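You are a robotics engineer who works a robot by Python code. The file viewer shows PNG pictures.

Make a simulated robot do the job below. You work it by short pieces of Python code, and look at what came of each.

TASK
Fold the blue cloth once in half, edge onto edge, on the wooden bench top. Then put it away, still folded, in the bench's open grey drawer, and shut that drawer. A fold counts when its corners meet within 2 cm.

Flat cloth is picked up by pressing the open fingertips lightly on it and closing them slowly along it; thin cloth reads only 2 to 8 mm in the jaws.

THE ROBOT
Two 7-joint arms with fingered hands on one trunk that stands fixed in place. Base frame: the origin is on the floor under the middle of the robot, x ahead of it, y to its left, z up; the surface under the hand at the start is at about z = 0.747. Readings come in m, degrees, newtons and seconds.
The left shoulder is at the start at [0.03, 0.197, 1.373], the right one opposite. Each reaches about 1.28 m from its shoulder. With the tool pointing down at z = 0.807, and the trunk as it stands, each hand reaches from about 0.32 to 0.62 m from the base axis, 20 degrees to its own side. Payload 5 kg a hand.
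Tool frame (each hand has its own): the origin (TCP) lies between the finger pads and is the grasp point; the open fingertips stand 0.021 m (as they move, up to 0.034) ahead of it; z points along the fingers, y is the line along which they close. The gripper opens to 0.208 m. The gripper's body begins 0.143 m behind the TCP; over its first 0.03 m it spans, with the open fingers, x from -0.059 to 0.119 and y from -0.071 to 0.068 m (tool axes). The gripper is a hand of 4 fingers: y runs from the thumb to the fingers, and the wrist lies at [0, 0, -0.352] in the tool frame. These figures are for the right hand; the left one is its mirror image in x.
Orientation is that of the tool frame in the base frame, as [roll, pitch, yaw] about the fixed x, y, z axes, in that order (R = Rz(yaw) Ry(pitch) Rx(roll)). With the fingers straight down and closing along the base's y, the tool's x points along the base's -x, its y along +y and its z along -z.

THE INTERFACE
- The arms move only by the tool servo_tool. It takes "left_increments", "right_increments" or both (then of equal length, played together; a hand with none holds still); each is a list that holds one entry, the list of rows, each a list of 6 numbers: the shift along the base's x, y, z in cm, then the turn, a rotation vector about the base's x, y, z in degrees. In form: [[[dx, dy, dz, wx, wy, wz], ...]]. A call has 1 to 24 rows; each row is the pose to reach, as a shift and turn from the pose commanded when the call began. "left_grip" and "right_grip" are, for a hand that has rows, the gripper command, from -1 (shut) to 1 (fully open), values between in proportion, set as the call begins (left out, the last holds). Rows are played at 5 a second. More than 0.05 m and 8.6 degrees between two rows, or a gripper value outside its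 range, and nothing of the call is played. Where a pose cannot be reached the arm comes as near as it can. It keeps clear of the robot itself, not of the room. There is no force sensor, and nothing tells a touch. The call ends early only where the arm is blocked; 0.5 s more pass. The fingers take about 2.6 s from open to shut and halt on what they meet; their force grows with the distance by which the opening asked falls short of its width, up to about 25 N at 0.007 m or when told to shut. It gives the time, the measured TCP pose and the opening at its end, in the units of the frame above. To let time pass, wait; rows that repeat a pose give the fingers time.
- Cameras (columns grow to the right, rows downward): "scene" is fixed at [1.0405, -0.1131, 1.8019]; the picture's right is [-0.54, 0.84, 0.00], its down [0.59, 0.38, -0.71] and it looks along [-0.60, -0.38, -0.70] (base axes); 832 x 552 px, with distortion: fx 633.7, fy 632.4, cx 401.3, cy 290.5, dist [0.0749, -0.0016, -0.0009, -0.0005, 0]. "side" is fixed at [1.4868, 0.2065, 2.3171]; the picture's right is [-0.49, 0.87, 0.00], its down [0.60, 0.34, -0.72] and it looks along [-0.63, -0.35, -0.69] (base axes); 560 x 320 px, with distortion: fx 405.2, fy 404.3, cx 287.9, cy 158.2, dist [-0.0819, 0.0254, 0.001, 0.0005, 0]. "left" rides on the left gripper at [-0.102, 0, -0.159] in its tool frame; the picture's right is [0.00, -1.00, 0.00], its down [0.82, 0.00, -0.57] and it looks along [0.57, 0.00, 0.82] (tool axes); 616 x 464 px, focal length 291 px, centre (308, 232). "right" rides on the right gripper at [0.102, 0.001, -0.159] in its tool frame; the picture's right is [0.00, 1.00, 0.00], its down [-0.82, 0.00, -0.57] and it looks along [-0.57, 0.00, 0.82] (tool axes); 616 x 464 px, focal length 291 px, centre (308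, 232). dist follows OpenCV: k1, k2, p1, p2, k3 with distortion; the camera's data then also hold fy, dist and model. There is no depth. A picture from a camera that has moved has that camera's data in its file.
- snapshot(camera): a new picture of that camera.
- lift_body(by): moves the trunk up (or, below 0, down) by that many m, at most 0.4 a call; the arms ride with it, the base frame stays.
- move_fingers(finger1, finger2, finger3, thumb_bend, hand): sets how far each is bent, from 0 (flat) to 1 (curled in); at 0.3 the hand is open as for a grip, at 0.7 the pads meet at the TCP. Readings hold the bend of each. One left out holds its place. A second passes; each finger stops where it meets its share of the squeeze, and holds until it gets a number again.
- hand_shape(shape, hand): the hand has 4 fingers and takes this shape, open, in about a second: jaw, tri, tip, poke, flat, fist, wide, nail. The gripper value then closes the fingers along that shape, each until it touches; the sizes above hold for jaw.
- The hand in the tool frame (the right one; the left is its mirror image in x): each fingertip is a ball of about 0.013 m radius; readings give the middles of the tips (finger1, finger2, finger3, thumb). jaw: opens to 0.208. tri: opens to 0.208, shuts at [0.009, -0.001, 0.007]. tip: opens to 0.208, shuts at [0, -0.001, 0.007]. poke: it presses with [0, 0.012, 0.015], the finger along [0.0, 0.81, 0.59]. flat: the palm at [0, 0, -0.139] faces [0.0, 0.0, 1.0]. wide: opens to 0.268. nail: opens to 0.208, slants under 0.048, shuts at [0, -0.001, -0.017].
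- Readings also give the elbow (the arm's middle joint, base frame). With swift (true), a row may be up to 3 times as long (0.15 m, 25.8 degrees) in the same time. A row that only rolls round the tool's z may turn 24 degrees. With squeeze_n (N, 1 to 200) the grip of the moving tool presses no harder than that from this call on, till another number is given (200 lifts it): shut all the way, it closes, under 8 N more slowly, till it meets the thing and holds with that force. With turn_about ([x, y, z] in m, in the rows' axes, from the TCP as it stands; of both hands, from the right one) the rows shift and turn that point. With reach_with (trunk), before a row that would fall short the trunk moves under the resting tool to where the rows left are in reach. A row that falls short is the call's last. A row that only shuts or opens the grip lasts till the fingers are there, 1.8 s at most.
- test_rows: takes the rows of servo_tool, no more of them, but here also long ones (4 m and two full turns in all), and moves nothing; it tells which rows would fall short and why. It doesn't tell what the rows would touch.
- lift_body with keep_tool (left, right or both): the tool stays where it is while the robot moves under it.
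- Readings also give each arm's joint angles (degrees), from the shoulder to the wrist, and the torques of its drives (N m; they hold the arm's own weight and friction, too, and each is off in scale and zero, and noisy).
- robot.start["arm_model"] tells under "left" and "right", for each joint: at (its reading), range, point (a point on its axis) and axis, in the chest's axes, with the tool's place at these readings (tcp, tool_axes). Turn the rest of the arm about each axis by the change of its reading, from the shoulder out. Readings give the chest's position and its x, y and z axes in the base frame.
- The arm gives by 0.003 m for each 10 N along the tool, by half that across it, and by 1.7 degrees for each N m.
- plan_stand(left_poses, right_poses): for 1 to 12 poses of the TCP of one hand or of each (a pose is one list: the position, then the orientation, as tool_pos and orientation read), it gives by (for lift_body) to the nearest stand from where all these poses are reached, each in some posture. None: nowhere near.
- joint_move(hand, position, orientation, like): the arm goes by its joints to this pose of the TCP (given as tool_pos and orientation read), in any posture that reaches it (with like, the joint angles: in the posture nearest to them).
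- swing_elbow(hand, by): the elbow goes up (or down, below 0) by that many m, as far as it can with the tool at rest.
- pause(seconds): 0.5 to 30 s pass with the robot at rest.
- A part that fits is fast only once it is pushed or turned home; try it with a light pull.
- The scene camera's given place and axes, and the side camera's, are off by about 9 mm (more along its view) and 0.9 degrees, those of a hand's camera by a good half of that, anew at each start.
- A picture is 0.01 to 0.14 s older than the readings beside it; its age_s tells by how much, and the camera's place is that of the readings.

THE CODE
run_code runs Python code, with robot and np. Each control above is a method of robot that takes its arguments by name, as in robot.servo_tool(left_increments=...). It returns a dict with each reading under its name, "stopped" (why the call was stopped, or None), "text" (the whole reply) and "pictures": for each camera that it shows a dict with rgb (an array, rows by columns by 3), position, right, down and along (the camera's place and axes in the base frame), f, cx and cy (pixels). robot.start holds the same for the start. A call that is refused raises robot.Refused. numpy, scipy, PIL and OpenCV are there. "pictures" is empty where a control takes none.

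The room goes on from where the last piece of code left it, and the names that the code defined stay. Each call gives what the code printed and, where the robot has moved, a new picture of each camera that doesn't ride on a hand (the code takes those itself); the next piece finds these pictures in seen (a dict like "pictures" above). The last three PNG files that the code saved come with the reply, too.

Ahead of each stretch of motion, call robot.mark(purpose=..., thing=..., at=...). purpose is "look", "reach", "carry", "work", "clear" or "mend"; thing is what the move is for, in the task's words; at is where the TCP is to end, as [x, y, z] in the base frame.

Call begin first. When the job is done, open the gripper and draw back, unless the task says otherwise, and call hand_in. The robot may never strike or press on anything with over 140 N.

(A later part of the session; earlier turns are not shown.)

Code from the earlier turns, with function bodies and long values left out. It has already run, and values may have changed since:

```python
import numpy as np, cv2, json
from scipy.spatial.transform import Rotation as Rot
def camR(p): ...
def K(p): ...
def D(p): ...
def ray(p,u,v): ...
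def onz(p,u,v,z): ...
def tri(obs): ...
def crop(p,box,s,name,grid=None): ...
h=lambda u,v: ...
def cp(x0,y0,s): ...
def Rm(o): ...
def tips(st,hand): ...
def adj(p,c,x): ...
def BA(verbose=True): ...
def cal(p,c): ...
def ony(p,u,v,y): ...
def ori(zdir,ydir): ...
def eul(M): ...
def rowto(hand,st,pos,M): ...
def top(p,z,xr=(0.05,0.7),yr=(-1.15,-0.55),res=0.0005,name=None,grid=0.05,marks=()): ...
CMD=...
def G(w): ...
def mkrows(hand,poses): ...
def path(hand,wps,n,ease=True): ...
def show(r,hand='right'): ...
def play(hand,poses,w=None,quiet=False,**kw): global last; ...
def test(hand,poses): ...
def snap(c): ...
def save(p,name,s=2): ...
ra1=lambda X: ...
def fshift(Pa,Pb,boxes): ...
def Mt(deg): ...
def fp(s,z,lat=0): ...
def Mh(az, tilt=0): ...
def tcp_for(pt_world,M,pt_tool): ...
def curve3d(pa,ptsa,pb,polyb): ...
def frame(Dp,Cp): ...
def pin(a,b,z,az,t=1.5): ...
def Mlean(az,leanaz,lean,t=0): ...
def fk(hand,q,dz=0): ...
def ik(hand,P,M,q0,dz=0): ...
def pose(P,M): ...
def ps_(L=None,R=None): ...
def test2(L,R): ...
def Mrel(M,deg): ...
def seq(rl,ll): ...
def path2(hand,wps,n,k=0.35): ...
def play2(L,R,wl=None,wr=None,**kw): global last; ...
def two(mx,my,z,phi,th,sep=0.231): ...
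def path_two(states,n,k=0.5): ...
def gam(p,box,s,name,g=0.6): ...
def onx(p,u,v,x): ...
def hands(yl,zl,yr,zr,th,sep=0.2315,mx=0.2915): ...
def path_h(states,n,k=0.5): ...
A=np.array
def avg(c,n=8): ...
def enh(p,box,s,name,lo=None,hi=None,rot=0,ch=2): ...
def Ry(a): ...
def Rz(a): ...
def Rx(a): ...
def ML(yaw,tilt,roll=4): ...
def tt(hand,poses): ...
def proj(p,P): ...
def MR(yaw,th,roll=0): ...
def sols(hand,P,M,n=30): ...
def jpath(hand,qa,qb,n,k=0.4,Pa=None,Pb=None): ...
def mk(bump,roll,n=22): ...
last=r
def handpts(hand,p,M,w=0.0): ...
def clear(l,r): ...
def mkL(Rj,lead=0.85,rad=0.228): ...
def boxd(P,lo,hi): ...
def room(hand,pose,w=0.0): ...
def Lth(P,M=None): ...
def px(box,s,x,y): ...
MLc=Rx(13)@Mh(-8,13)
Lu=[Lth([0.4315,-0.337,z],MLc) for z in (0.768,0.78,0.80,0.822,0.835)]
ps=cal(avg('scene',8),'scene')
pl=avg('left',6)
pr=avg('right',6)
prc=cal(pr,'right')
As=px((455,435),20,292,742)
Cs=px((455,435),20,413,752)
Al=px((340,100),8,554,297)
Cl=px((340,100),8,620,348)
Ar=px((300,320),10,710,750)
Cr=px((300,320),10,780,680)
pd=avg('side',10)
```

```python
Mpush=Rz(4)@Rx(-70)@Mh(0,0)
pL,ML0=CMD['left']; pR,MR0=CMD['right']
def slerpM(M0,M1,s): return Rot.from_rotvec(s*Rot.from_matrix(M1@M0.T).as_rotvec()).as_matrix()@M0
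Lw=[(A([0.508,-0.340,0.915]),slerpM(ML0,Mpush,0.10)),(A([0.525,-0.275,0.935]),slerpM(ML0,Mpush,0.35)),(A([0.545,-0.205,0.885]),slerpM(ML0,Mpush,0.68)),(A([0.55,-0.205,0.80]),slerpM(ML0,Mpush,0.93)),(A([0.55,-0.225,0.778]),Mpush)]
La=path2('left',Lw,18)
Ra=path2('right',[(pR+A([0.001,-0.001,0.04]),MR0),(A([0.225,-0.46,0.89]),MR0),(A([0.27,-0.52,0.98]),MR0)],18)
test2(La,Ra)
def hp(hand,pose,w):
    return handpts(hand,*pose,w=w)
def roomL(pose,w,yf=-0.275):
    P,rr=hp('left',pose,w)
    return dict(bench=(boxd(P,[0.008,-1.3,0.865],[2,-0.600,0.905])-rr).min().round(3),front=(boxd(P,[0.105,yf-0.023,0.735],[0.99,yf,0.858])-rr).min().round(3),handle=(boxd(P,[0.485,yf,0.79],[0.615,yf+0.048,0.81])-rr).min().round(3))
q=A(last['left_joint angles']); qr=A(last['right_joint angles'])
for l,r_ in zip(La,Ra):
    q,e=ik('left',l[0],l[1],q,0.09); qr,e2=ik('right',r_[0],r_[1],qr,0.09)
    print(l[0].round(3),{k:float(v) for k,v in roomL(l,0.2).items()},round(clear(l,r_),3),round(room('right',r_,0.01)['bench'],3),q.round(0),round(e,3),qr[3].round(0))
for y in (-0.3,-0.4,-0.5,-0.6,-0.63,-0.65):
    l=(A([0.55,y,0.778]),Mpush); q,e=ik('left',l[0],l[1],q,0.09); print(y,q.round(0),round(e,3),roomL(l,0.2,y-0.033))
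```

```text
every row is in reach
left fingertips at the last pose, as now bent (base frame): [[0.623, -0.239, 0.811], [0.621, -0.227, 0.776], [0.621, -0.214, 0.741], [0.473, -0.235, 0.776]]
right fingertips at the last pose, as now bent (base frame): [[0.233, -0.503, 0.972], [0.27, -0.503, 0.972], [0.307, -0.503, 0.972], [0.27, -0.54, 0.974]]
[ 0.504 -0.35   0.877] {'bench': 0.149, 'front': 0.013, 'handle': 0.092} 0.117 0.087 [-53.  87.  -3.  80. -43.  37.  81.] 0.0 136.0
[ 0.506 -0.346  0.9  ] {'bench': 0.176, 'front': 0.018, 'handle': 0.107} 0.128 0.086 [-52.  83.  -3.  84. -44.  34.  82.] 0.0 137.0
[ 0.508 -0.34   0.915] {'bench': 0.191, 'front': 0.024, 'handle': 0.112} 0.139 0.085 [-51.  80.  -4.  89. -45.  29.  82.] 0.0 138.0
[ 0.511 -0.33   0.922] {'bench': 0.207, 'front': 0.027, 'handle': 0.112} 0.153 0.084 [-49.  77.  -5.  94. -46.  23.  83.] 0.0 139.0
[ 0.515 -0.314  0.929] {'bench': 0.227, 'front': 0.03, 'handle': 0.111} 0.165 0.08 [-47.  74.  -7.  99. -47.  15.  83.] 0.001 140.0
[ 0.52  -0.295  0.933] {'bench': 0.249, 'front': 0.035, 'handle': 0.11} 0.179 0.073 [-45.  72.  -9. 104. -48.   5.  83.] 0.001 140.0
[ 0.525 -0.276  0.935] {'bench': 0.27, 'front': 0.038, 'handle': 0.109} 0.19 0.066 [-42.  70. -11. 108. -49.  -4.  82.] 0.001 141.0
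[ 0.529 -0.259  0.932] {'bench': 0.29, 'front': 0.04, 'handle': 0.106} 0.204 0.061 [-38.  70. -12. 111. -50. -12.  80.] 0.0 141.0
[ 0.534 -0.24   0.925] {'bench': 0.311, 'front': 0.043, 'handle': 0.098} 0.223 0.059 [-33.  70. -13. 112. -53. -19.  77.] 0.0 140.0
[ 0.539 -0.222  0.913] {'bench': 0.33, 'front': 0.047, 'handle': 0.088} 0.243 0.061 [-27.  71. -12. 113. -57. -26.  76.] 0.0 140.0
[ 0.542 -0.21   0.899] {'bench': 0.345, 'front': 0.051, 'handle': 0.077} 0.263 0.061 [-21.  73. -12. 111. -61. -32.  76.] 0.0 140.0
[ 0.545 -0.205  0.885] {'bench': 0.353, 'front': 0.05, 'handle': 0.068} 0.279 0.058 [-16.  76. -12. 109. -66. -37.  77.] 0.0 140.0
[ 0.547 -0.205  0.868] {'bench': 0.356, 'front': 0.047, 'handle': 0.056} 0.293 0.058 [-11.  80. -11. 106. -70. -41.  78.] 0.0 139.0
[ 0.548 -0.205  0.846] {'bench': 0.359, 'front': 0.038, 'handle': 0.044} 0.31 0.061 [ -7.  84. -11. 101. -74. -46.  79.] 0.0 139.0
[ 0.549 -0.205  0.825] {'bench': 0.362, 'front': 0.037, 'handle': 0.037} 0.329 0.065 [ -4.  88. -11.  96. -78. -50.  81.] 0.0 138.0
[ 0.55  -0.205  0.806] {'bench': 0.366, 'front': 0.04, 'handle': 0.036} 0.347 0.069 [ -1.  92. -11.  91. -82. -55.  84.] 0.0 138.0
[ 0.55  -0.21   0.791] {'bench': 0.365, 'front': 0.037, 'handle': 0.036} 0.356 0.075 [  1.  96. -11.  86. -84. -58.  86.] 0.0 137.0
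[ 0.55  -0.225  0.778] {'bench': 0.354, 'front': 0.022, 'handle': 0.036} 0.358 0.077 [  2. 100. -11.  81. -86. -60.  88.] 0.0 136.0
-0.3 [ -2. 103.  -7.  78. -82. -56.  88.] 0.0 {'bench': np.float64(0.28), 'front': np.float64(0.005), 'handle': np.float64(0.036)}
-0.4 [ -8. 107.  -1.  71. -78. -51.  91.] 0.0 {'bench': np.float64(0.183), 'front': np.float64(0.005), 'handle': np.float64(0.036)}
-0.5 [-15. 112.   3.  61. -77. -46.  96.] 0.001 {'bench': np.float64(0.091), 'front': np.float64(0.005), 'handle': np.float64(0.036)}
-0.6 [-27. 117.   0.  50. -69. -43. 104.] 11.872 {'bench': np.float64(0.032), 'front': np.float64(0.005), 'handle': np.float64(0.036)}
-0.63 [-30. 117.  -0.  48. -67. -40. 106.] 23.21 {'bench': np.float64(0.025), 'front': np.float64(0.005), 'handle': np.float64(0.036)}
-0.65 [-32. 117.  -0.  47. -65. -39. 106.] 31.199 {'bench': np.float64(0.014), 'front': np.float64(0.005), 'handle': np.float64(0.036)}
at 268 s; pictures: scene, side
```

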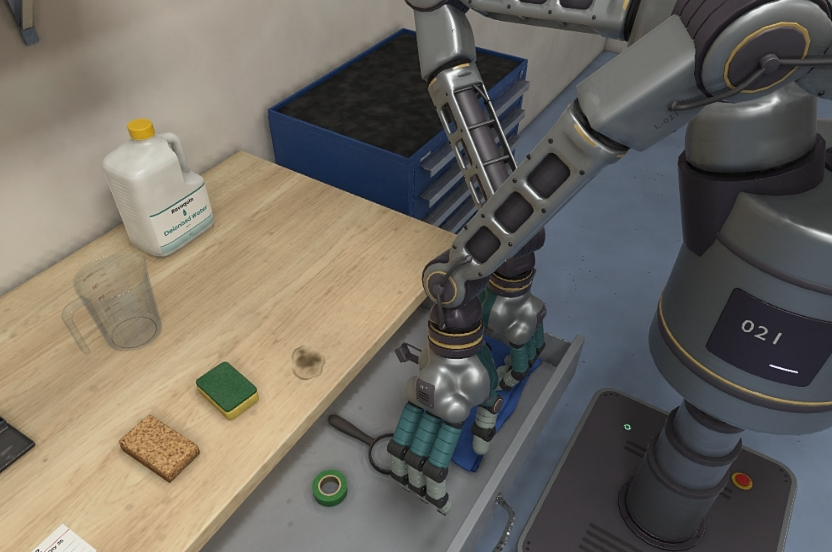

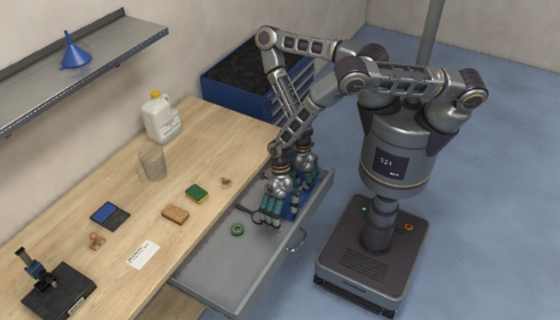

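```python
q0=A([-15,112,3,61,-77,-46,96.])
for dz in (0.09,0.0,-0.04):
  for tilt in (55,62,70):
    for yaw in (4,14):
      M=Rz(yaw)@Rx(-tilt)@Mh(0,0); q=q0.copy()
      for y in (-0.5,-0.55,-0.6,-0.645): q,e=ik('left',A([0.55,y,0.778]),M,q,dz)
      print(dz,tilt,yaw,q.round(0),round(e,3),roomL((A([0.55,-0.645,0.778]),M),0.2,-0.68)['bench'])
Lt=La[1::2]+[(A([0.55,y,0.778]),Mpush) for y in (-0.3,-0.4,-0.5,-0.55,-0.6,-0.62,-0.64)]
Rt=Ra[1::2]+[Ra[-1]]*7
test2(Lt,Rt)
```

```text
0.09 55 4 [-35. 116.   1.  43. -84. -26. 127.] 0.002 0.001
0.09 55 14 [-34. 114.   7.  51. -50. -21.  94.] 0.001 0.016
0.09 62 4 [-33. 117.   0.  44. -73. -32. 115.] 9.142 0.007
0.09 62 14 [-32. 117.   7.  50. -51. -29.  92.] 0.003 0.025
0.09 70 4 [-32. 117.  -0.  48. -66. -39. 106.] 29.168 0.016
0.09 70 14 [-35. 117.  -0.  53. -44. -41.  93.] 20.871 0.03
0.0 55 4 [-34. 103.   6.  59. -77. -22. 116.] 0.002 0.001
0.0 55 14 [-38. 102.   4.  66. -41. -24.  91.] 0.001 0.016
0.0 62 4 [-30. 106.   8.  58. -73. -29. 107.] 0.001 0.007
0.0 62 14 [-34. 105.   7.  65. -42. -31.  85.] 0.0 0.025
0.0 70 4 [-27. 111.   9.  55. -73. -37. 103.] 0.001 0.016
0.0 70 14 [-28. 109.  12.  63. -48. -38.  81.] 0.0 0.03
-0.04 55 4 [-34.  99.   7.  64. -75. -21. 114.] 0.002 0.001
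-0.04 55 14 [-40.  97.   3.  70. -39. -24.  91.] 0.0 0.016
-0.04 62 4 [-31. 101.   8.  64. -70. -28. 104.] 0.001 0.007
-0.04 62 14 [-35. 100.   6.  71. -39. -32.  85.] 0.0 0.025
-0.04 70 4 [-27. 105.  10.  62. -70. -36.  99.] 0.001 0.016
-0.04 70 14 [-29. 104.  11.  69. -44. -39.  80.] 0.0 0.03
left hand would fall short: row 15, 16 (row 15: joint 2 at its end (1 is at the shoulder); short by 0.02 m and 0.0 degrees; the last pose is in reach with the trunk moved by -0.1 m; with reach_with the robot looks for a place from which the rows are in reach)
left fingertips at the last pose, as now bent (base frame): [[0.623, -0.654, 0.811], [0.621, -0.642, 0.776], [0.621, -0.629, 0.741], [0.473, -0.65, 0.776]]
right fingertips at the last pose, as now bent (base frame): [[0.233, -0.503, 0.972], [0.27, -0.503, 0.972], [0.307, -0.503, 0.972], [0.27, -0.54, 0.974]]
at 268 s; pictures: scene, side
```

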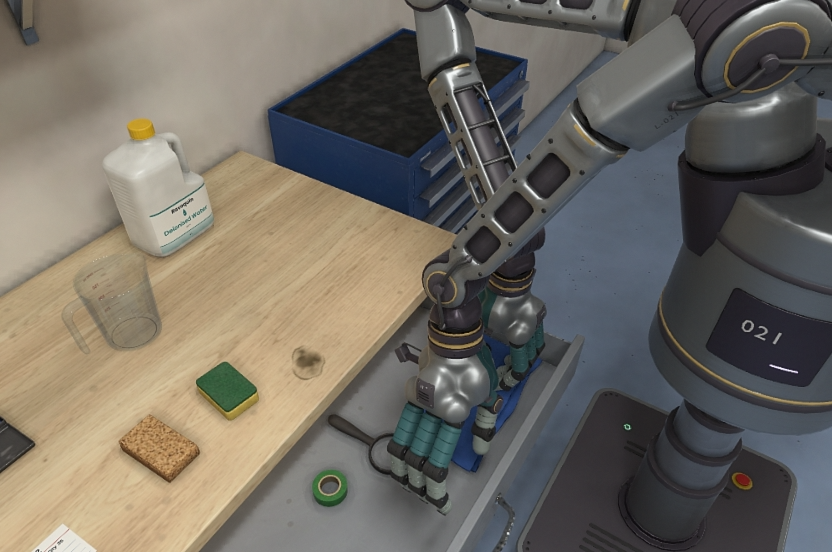

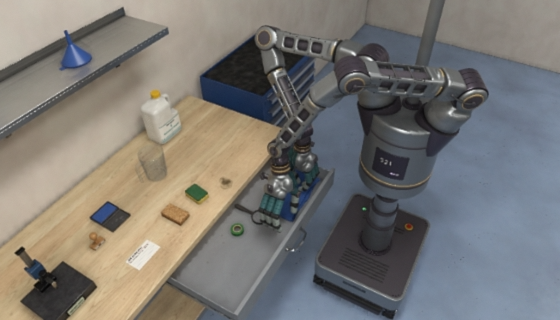

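```python
Lw=[(A([0.508,-0.340,0.915]),slerpM(ML0,Mpush,0.10)),(A([0.525,-0.285,0.94]),slerpM(ML0,Mpush,0.38)),(A([0.545,-0.235,0.92]),slerpM(ML0,Mpush,0.75)),(A([0.55,-0.22,0.888]),Mpush)]
La=path2('left',Lw,16)
Ra=path2('right',[(pR+A([0.001,-0.001,0.04]),MR0),(A([0.225,-0.46,0.90]),MR0),(A([0.28,-0.53,1.09]),MR0)],16,k=0.6)
tx=robot.test_rows(left_increments=[mkrows('left',La)],right_increments=[mkrows('right',Ra)])['text']; print(tx)
fr=[min(roomL(l,0.2)['front'],roomL(l,0.12)['front']) for l in La]; print(fr,[round(clear(l,r_),2) for l,r_ in zip(La,Ra)],[round(room('right',r_,0.01)['bench'],3) for r_ in Ra], Ra[0][0])
if tx.startswith('every row') and min(fr)>0.01:
    robot.mark(purpose='reach',thing='grey drawer',at=[0.55,-0.22,0.888])
    r=play2(La,Ra,wl=0.2)
    ps=cal(avg('scene',8),'scene'); pl=avg('left',4); pr=avg('right',6); prc=cal(pr,'right')
    top(ps,0.757,xr=(0.08,0.58),yr=(-0.58,-0.28),res=0.0004,name='a.png')
    gam(pl,(0,0,616,464),2,'b.png',0.7); gam(pr,(0,0,616,464),2,'c.png',0.7)
```

```text
every row is in reach
left fingertips at the last pose, as now bent (base frame): [[0.623, -0.234, 0.921], [0.621, -0.222, 0.886], [0.621, -0.209, 0.851], [0.473, -0.23, 0.886]]
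right fingertips at the last pose, as now bent (base frame): [[0.243, -0.513, 1.082], [0.28, -0.513, 1.082], [0.317, -0.513, 1.082], [0.28, -0.55, 1.084]]
[np.float64(0.013), np.float64(0.019), np.float64(0.026), np.float64(0.03), np.float64(0.036), np.float64(0.041), np.float64(0.044), np.float64(0.044), np.float64(0.044), np.float64(0.044), np.float64(0.044), np.float64(0.044), np.float64(0.042), np.float64(0.04), np.float64(0.038), np.float64(0.036)] [np.float64(0.12), np.float64(0.13), np.float64(0.14), np.float64(0.16), np.float64(0.17), np.float64(0.18), np.float64(0.19), np.float64(0.2), np.float64(0.23), np.float64(0.25), np.float64(0.27), np.float64(0.3), np.float64(0.32), np.float64(0.34), np.float64(0.35), np.float64(0.36)] [np.float64(0.087), np.float64(0.086), np.float64(0.085), np.float64(0.078), np.float64(0.068), np.float64(0.063), np.float64(0.069), np.float64(0.069), np.float64(0.077), np.float64(0.092), np.float64(0.108), np.float64(0.122), np.float64(0.137), np.float64(0.151), np.float64(0.163), np.float64(0.172)] [ 0.2051 -0.4151  0.7854]
t 272.4 stopped None pos [0.5481, -0.2193, 0.8873] cmd [ 0.55  -0.22   0.888] ori [179.3, 69.8, 93.4] w 0.2004
  tips [[-0.037, 0.1131, 0.008], [0.0, 0.1129, 0.0089], [0.0369, 0.1132, 0.0093], [-0.0003, -0.1159, 0.0067]] bend [0.32, 0.32, 0.32, 0.32] tipz [0.9197 0.8847 0.8499 0.8848]
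  q [0.9, 86.1, -7.9, 97.8, -84.5, -58.1, 83.9] tau [-11.2, -36.61, 7.86, -3.9, -0.85, -5.1, 0.31] elbow [0.5109, 0.2067, 1.4472] chest [0.0044, -0.0027, 1.4578]
t 272.4 stopped None pos [0.2795, -0.5303, 1.0893] cmd [ 0.28 -0.53  1.09] ori [179.8, -0.3, 179.9] w 0.0072
  tips [[0.0375, 0.0172, 0.0074], [0.0003, 0.0173, 0.0084], [-0.0366, 0.0168, 0.0076], [-0.0008, -0.0198, 0.0054]] bend [0.68, 0.68, 0.68, 0.69] tipz [1.0822 1.081  1.0816 1.0838]
  q [94.7, 16.8, 46.9, 137.6, -61.9, 28.3, -85.5] tau [-3.76, -30.81, 9.06, -5.18, 0.09, 0.09, 0.05] elbow [0.0475, -0.5094, 1.8238] chest [0.0044, -0.0027, 1.4578]
at 272 s; pictures: scene, side, a.png, b.png, c.png
```

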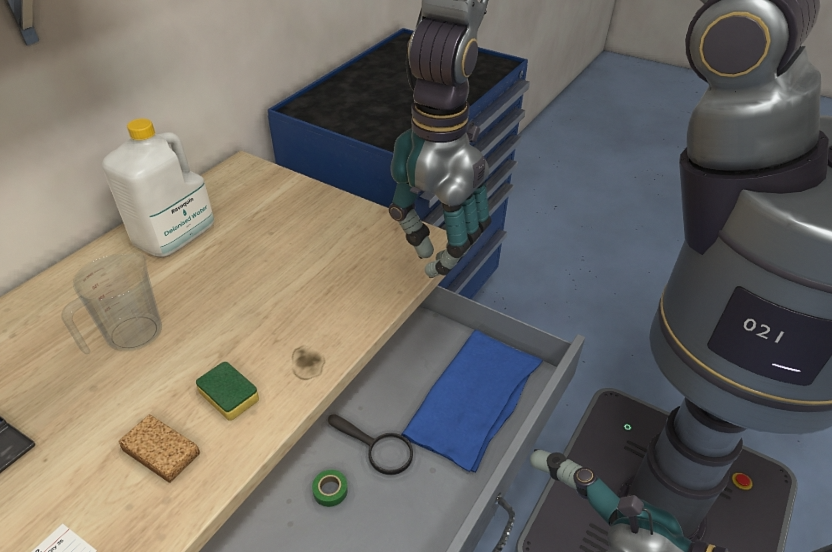

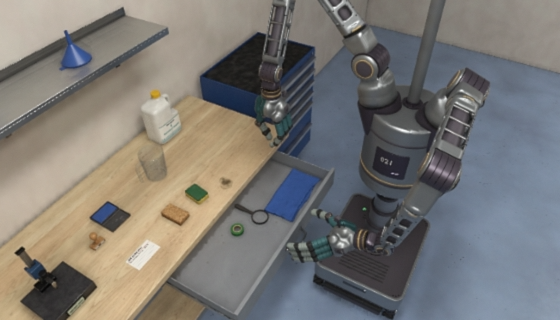

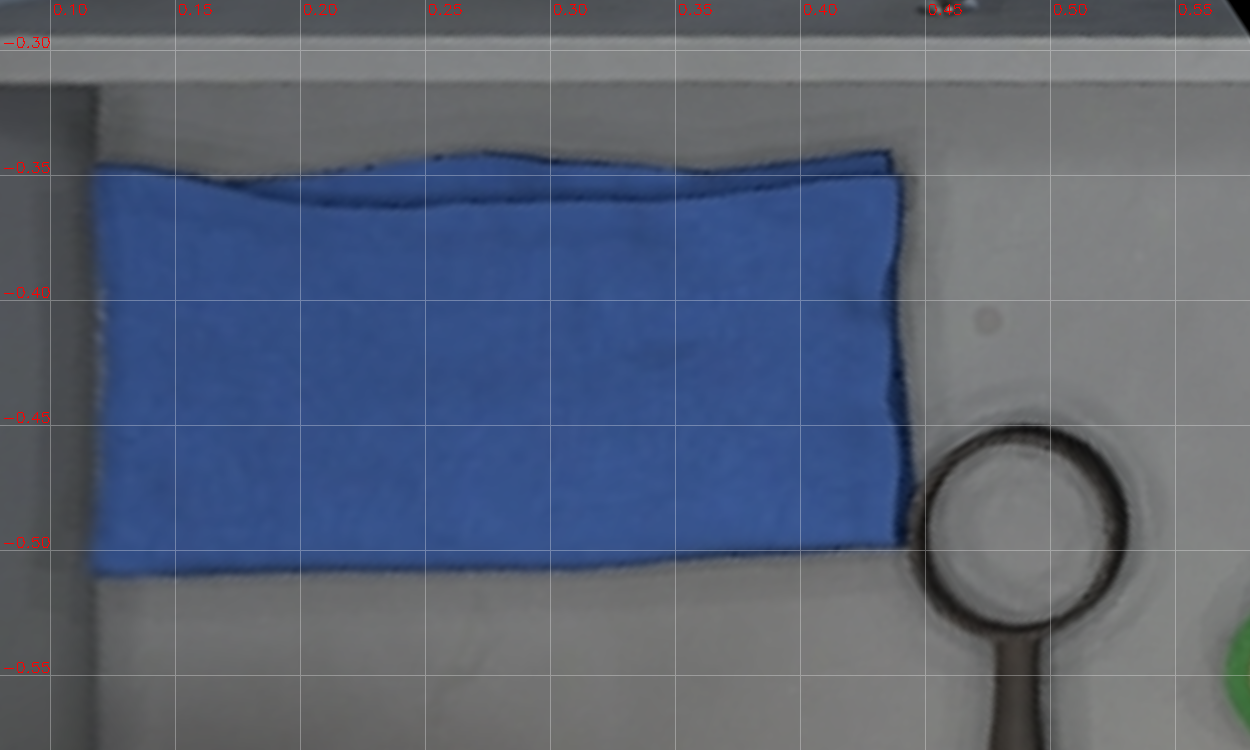

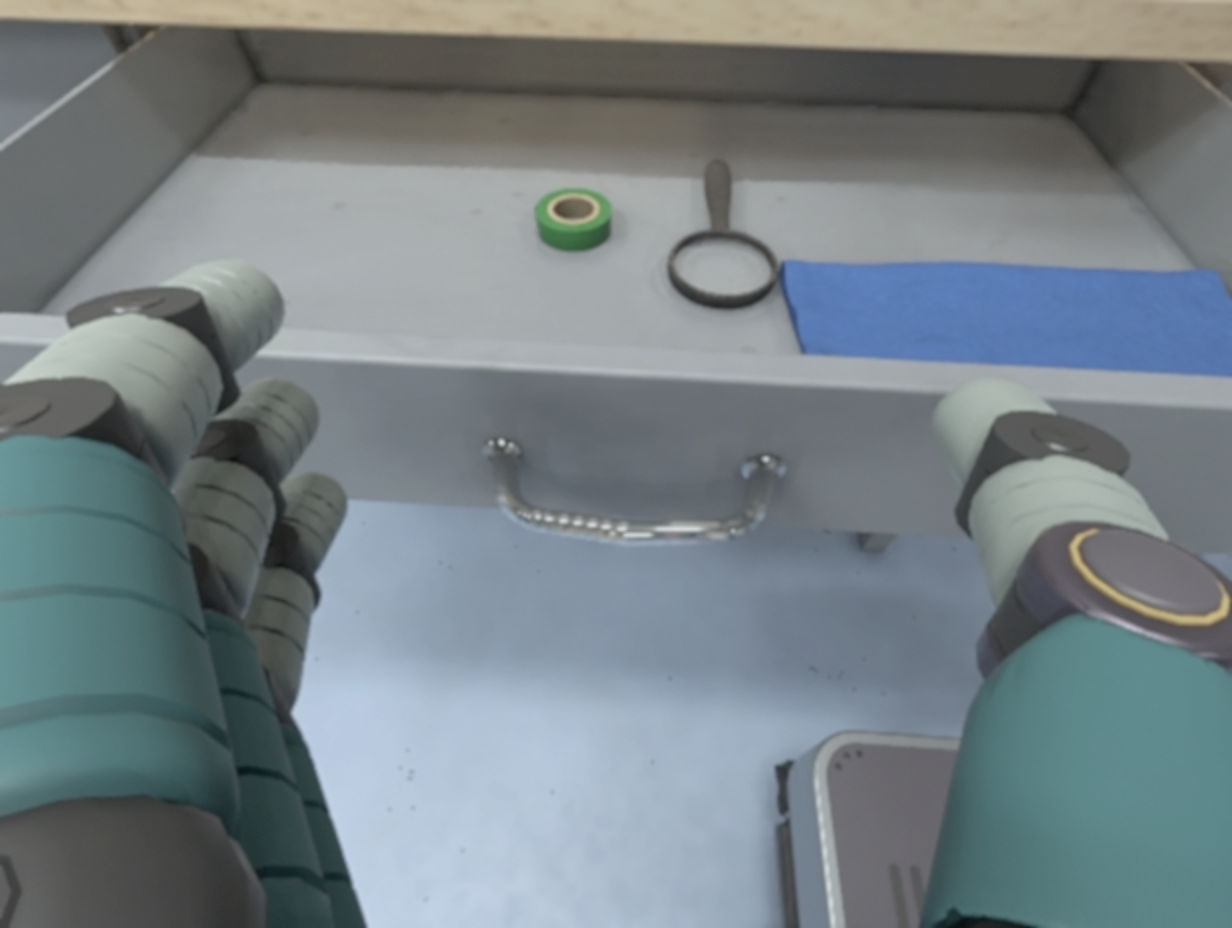

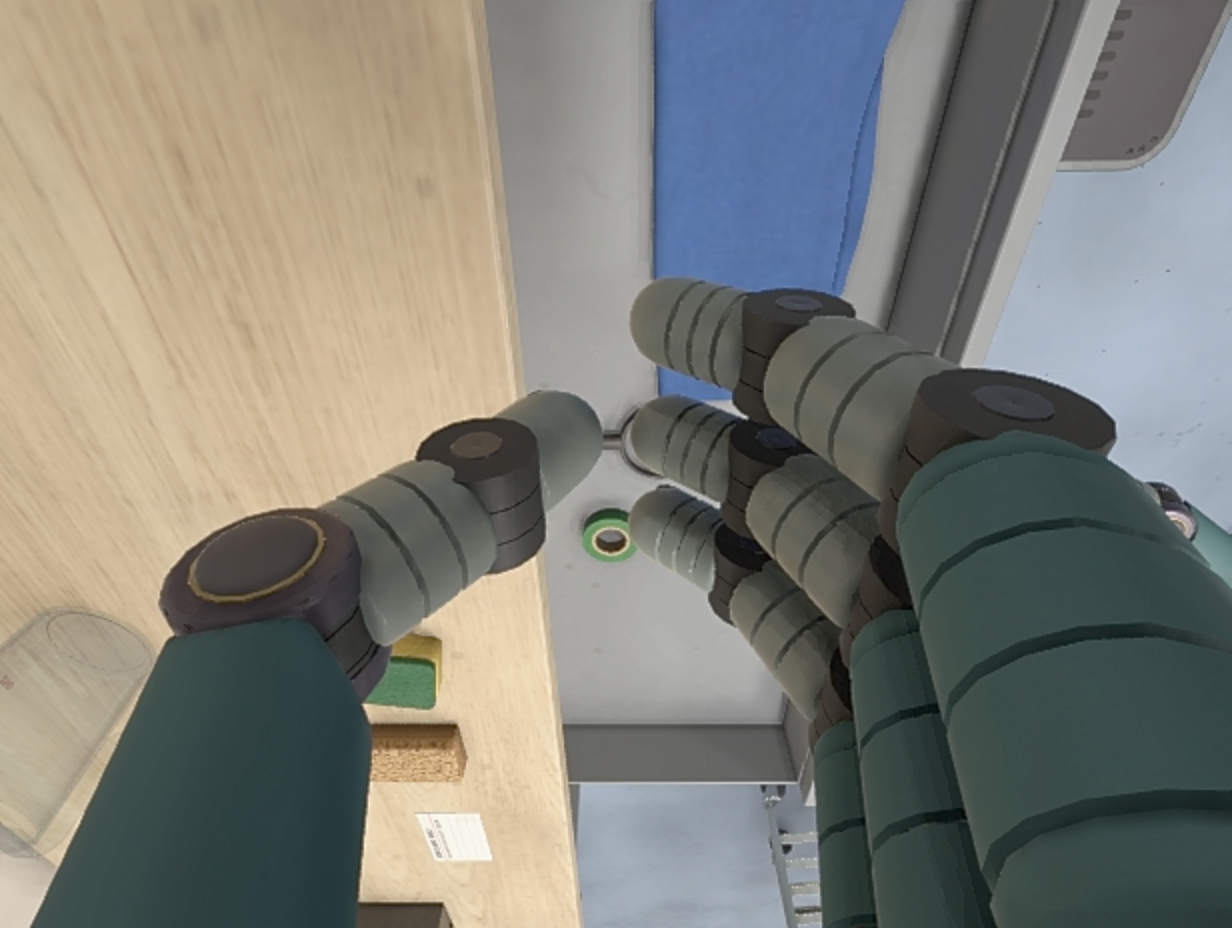

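```python
print('post',tri([(ps,*px((440,440),8,470,470)),(pl,763/2-.5,466/2-.5)]))
for u,v in ((400,362),(700,378),(900,395)): print('panel top outer',onz(pl,u/2-.5,v/2-.5,0.858))
for u,v in ((200,21),(600,38),(1100,55)): print('bench lower edge',onz(pl,u/2-.5,v/2-.5,0.865),ony(pl,u/2-.5,v/2-.5,-0.6))
for u,v in ((400,502),(900,533)): print('panel bottom',ony(pl,u/2-.5,v/2-.5,-0.275))
for u,v in ((105,28),(118,50)):
    for x in (0.995,1.0,1.01): print('neigh',onx(pl,u/2-.5,v/2-.5,x))
for u,v in ((0,148),(155,30)): print('side wall top',onz(pl,u/2-.5,v/2-.5,0.832))
for u,v in ((262,82),(1066,112)): print('back corners',onz(pl,u/2-.5,v/2-.5,0.7505))
gam(pl,(0,0,150,100),8,'a.png',0.6); gam(pl,(500,0,616,100),8,'b.png',0.6)
```

```text
post (array([ 0.4807, -0.2754,  0.7984]), [0.0009, 0.0009])
panel top outer [ 0.6463 -0.2774  0.858 ]
panel top outer [ 0.5181 -0.2768  0.858 ]
panel top outer [ 0.4366 -0.2729  0.858 ]
bench lower edge [ 0.9019 -0.623   0.865 ] [ 0.8859 -0.6     0.8726]
bench lower edge [ 0.5889 -0.6103  0.865 ] [ 0.5879 -0.6     0.8685]
bench lower edge [ 0.2318 -0.6034  0.865 ] [ 0.2339 -0.6     0.8662]
panel bottom [ 0.6816 -0.275   0.7429]
panel bottom [ 0.3907 -0.275   0.7416]
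neigh [ 0.995  -0.6366  0.854 ]
neigh [ 1.     -0.6424  0.852 ]
neigh [ 1.01   -0.6541  0.848 ]
neigh [ 0.995  -0.6362  0.8387]
neigh [ 1.     -0.642   0.8365]
neigh [ 1.01   -0.6537  0.8322]
side wall top [ 0.999  -0.4878  0.832 ]
side wall top [ 1.0018 -0.6991  0.832 ]
back corners [ 0.9873 -0.7992  0.7505]
back corners [ 0.119  -0.7857  0.7505]
at 272 s; pictures: a.png, b.png
```

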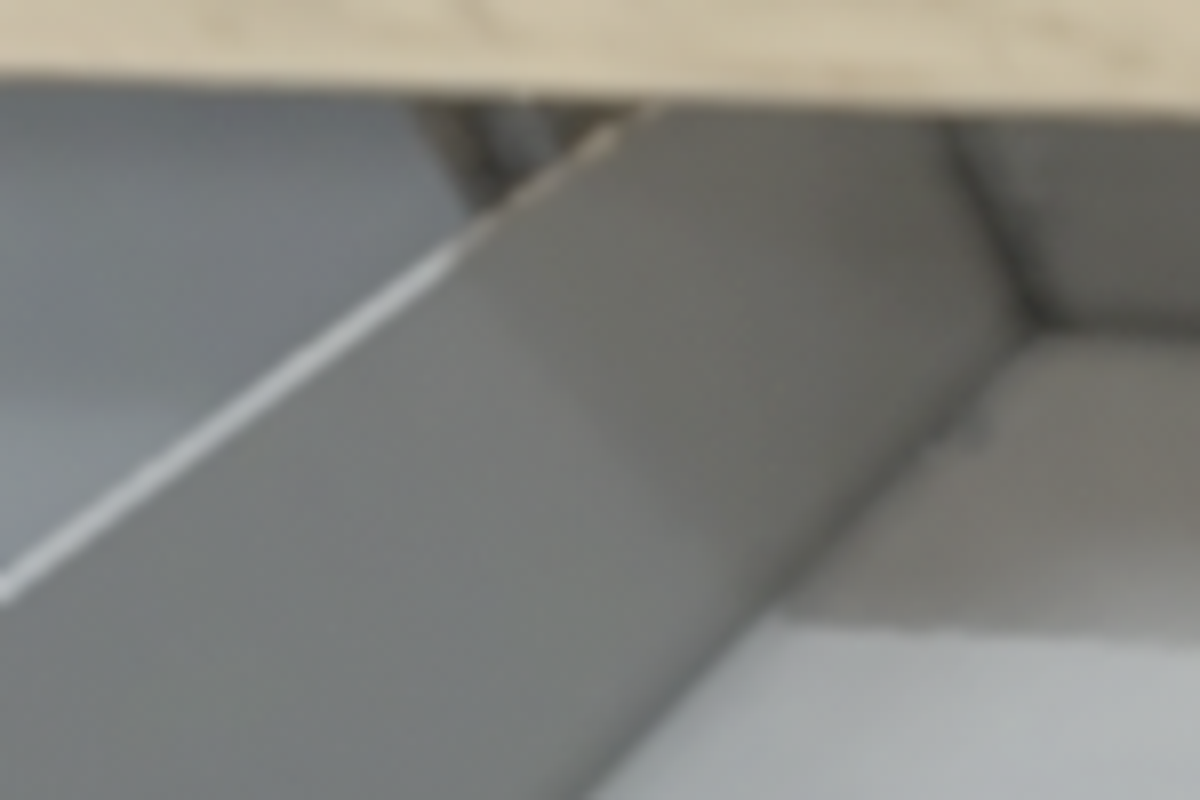

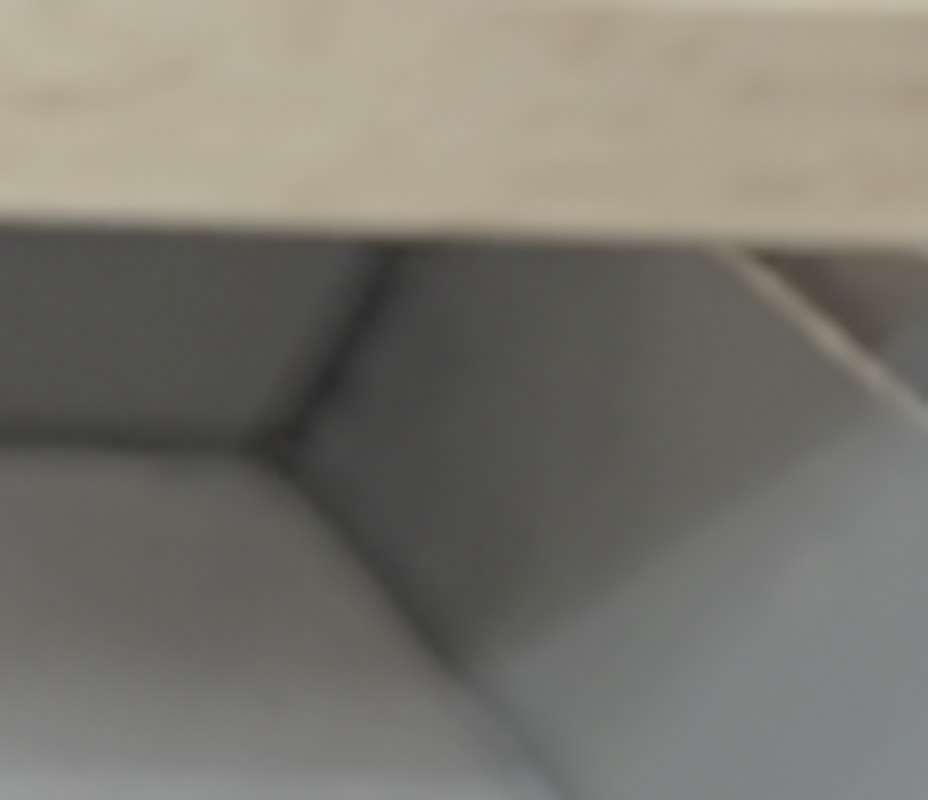

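```python
robot.mark(purpose='reach',thing='grey drawer',at=[0.55,-0.22,0.78])
r=robot.lift_body(by=-0.108); last=r
CMD['left'][0]=CMD['left'][0]+A([0,0,-0.108]); CMD['right'][0]=CMD['right'][0]+A([0,0,-0.108])
show(r,'left'); show(r,'right')
ys=[-0.232,-0.242,-0.250,-0.259,-0.272,-0.291,-0.315,-0.342,-0.37,-0.398,-0.426,-0.454,-0.482,-0.508,-0.531,-0.55,-0.565,-0.576,-0.583]
Lp=[(A([0.55,y,0.78]),Mpush) for y in ys]
Rp=path2('right',[(A([0.28,-0.53,1.01]),MR0)],len(ys))
tx=robot.test_rows(left_increments=[mkrows('left',Lp)],right_increments=[mkrows('right',Rp)])['text']; print(tx)
print(min(clear(l,r_) for l,r_ in zip(Lp,Rp)))
okp=np.linalg.norm(A(r['left_tool_pos'])-CMD['left'][0])<0.006
if tx.startswith('every row') and okp:
    robot.mark(purpose='work',thing='grey drawer',at=[0.55,-0.583,0.78])
    r=play2(Lp,Rp,wr=0.208)
    ps=cal(avg('scene',8),'scene'); pl=avg('left',4); pd=avg('side',8)
    gam(ps,(180,220,520,552),4,'a.png',0.7)
    gam(pl,(0,0,616,464),2,'b.png',0.7); gam(pd,(60,100,320,320),5,'c.png',0.7)
```

```text
t 274.2 stopped None pos [0.5493, -0.2183, 0.7806] cmd [ 0.55 -0.22  0.78] ori [-179.3, 70.0, 94.5] w 0.2004
  tips [[-0.037, 0.1131, 0.008], [0.0, 0.1129, 0.0089], [0.0369, 0.1132, 0.0093], [-0.0003, -0.1159, 0.0067]] bend [0.32, 0.32, 0.32, 0.32] tipz [0.8122 0.7771 0.7423 0.7791]
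  q [0.8, 85.8, -7.9, 97.9, -84.6, -58.3, 84.5] tau [-12.9, -37.1, 7.81, -3.95, -0.82, -5.2, 0.14] elbow [0.508, 0.2053, 1.3409] chest [0.0031, -0.0022, 1.3482]
t 274.2 stopped None pos [0.2784, -0.5307, 0.9812] cmd [ 0.28  -0.53   0.982] ori [179.9, -0.2, 179.9] w 0.0072
  tips [[0.0375, 0.0172, 0.0074], [0.0003, 0.0173, 0.0084], [-0.0366, 0.0168, 0.0076], [-0.0008, -0.0198, 0.0054]] bend [0.68, 0.68, 0.68, 0.69] tipz [0.974  0.9728 0.9735 0.9758]
  q [95.3, 16.5, 47.5, 137.7, -61.4, 28.4, -85.9] tau [-3.91, -30.67, 8.62, -6.5, 0.09, 0.29, 0.03] elbow [0.0489, -0.5071, 1.7145] chest [0.0031, -0.0022, 1.3482]
every row is in reach
left fingertips at the last pose, as now bent (base frame): [[0.662, -0.594, 0.812], [0.662, -0.583, 0.777], [0.661, -0.57, 0.742], [0.433, -0.596, 0.778]]
right fingertips at the last pose, as now bent (base frame): [[0.242, -0.514, 1.001], [0.279, -0.514, 1.001], [0.316, -0.514, 1.001], [0.279, -0.55, 1.003]]
0.20893104845705796
t 278.4 stopped None pos [0.5463, -0.5791, 0.7773] cmd [ 0.55  -0.583  0.78 ] ori [-179.0, 69.9, 94.0] w 0.2005
  tips [[-0.037, 0.1122, 0.0096], [0.0, 0.1129, 0.0089], [0.0369, 0.1132, 0.0093], [-0.0002, -0.1145, 0.0062]] bend [0.32, 0.32, 0.32, 0.32] tipz [0.8081 0.7736 0.7388 0.776 ]
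  q [-20.8, 102.6, 8.9, 70.0, -71.9, -39.4, 94.3] tau [-12.82, -44.77, 15.42, -10.72, 0.25, -5.68, 0.21] elbow [0.4564, -0.0108, 1.2737] chest [0.0034, -0.0039, 1.349]
t 278.4 stopped None pos [0.2791, -0.5306, 1.0091] cmd [ 0.28 -0.53  1.01] ori [179.9, -0.3, 179.9] w 0.207
  tips [[0.0365, 0.1165, 0.0079], [-0.0006, 0.1164, 0.0078], [-0.0369, 0.1174, 0.0083], [0.0006, -0.1198, 0.0051]] bend [0.3, 0.3, 0.3, 0.3] tipz [1.0016 1.0015 1.0008 1.0038]
  q [98.6, 12.3, 51.3, 137.8, -52.8, 28.9, -93.2] tau [-4.02, -27.94, 7.77, -7.38, 0.23, 0.35, -0.05] elbow [0.0426, -0.478, 1.7385] chest [0.0034, -0.0039, 1.349]
at 278 s; pictures: scene, side, a.png, b.png, c.png
```

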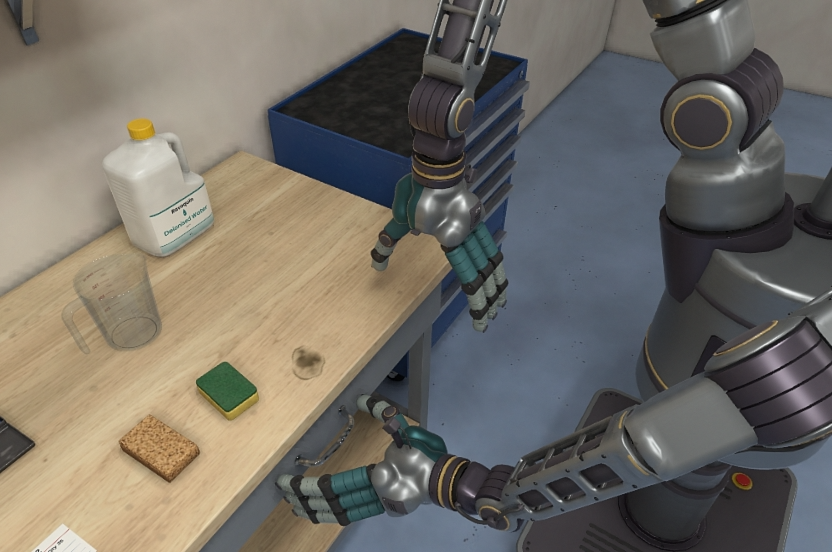

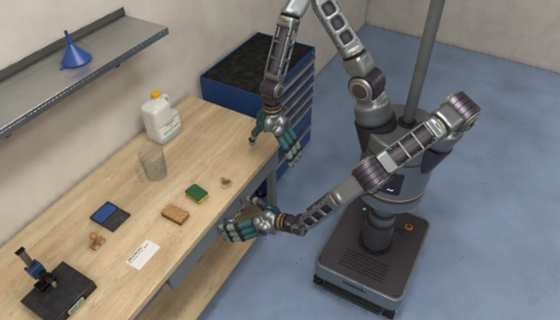

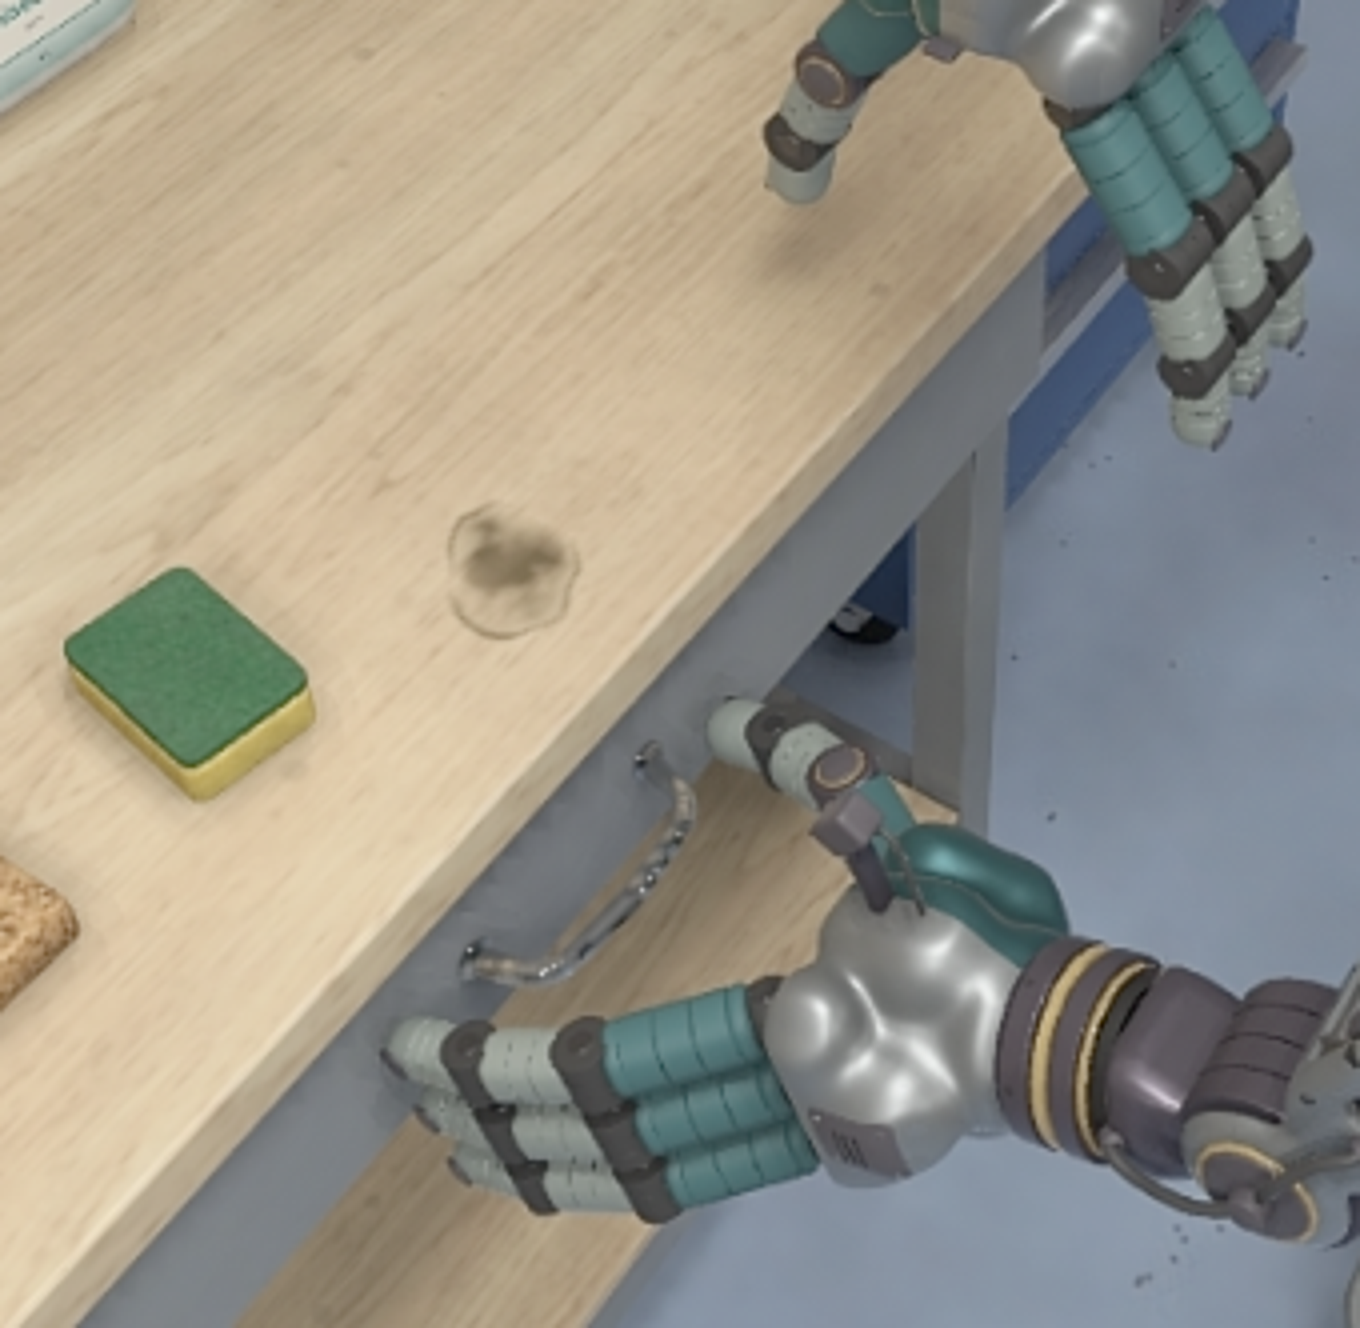

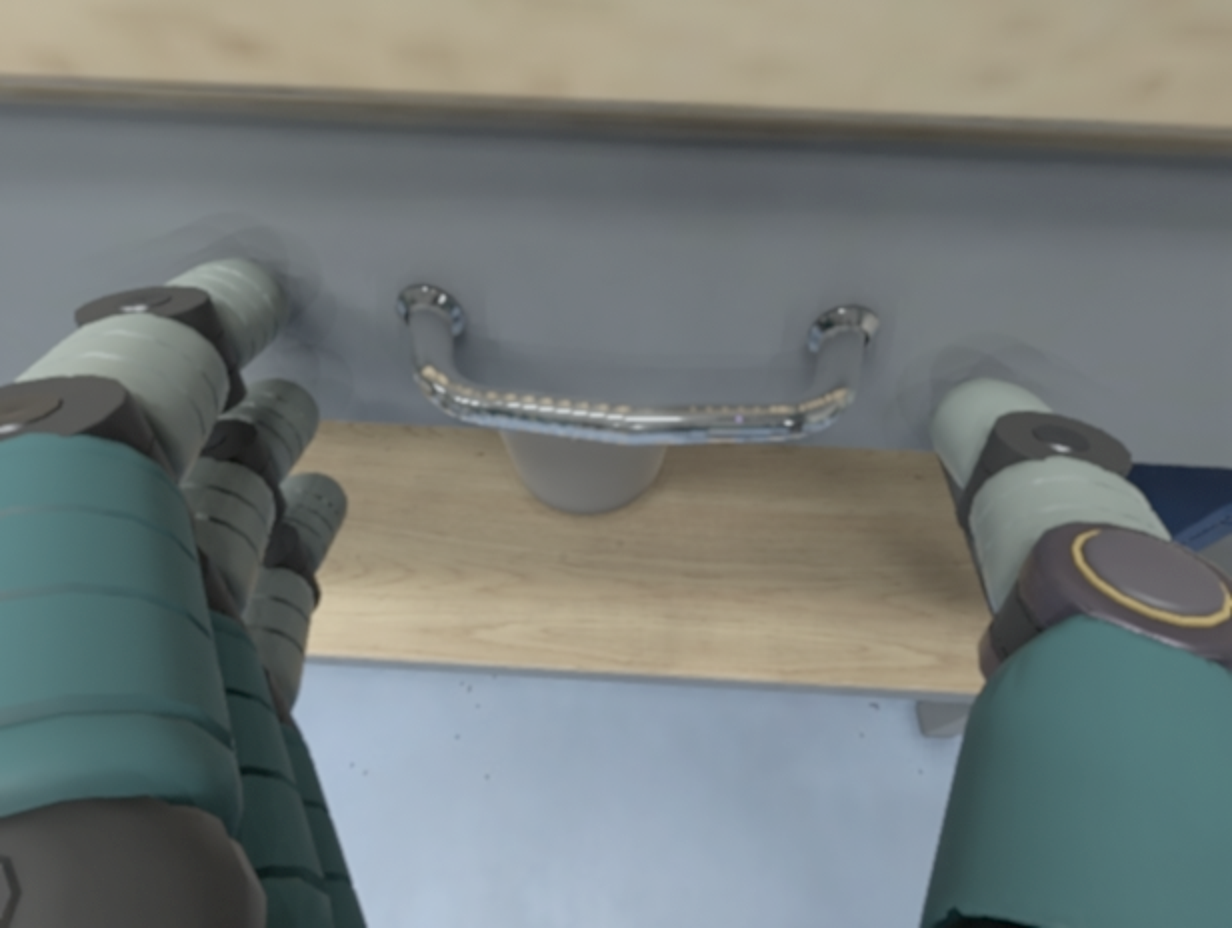

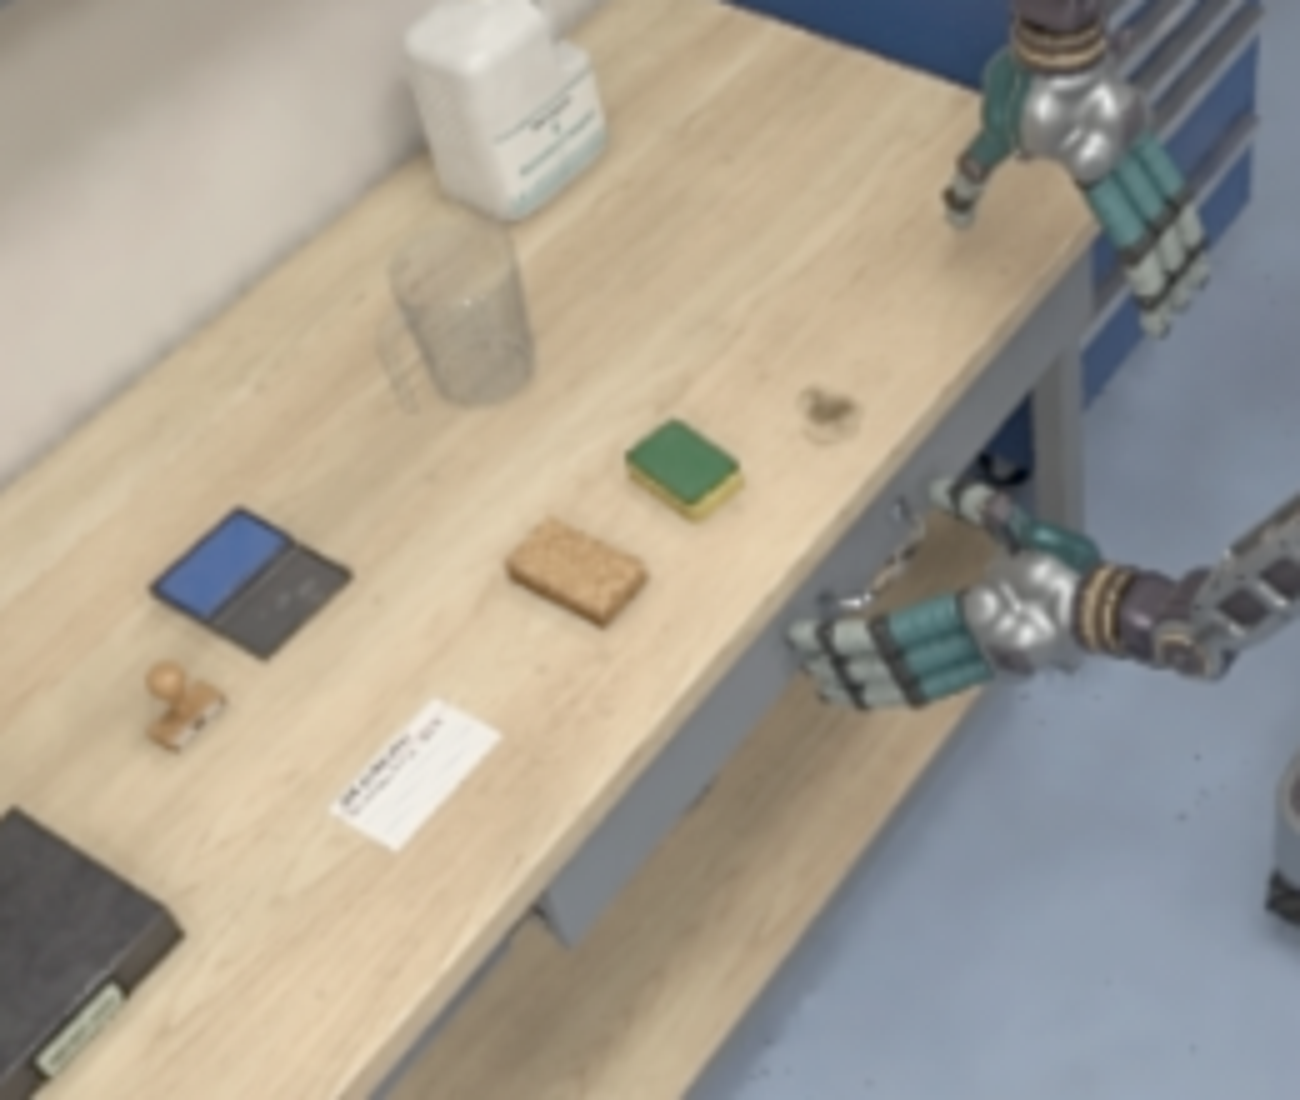

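```python
gam(ps,(395,265,455,385),10,'a.png',0.6); gam(pd,(140,260,200,320),18,'b.png',0.6)
print('posts',tri([(ps,*px((180,220),4,648,758)),(pl,843/2-.5,326/2-.5)]),tri([(ps,*px((180,220),4,470,962)),(pl,430/2-.5,308/2-.5)]))
for x in (0.07,0.08,0.09,0.1): print('leg edge',onx(ps,*px((180,220),4,974,470),x),onx(ps,*px((180,220),4,962,790),x),'side',onx(pd,*px((60,100),5,1062,450),x))
print('leg foot (left cam)',onz(pl,925/2,737/2,0.0),onz(pl,960/2,737/2,0.0))
print('shelf edge',tri([(ps,*px((180,220),4,957,815)),(pl,985/2,695/2)]))
```

```text
posts (array([ 0.481 , -0.6077,  0.8044]), [0.0016, 0.0016]) (array([ 0.611 , -0.6107,  0.8006]), [0.0015, 0.0015])
leg edge [ 0.07   -0.6715  0.5917] [ 0.07   -0.6722  0.2415] side [ 0.07   -0.6946  0.4475]
leg edge [ 0.08   -0.6657  0.6042] [ 0.08   -0.6664  0.2578] side [ 0.08   -0.6882  0.4607]
leg edge [ 0.09   -0.6599  0.6168] [ 0.09   -0.6607  0.274 ] side [ 0.09   -0.6818  0.4739]
leg edge [ 0.1    -0.6541  0.6294] [ 0.1    -0.6549  0.2902] side [ 0.1    -0.6755  0.4871]
leg foot (left cam) [ 0.087  -0.6548  0.    ] [ 0.0352 -0.6577  0.    ]
shelf edge (array([ 0.1335, -0.6456,  0.2827]), [0.0154, 0.0154])
at 278 s; pictures: a.png, b.png
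```

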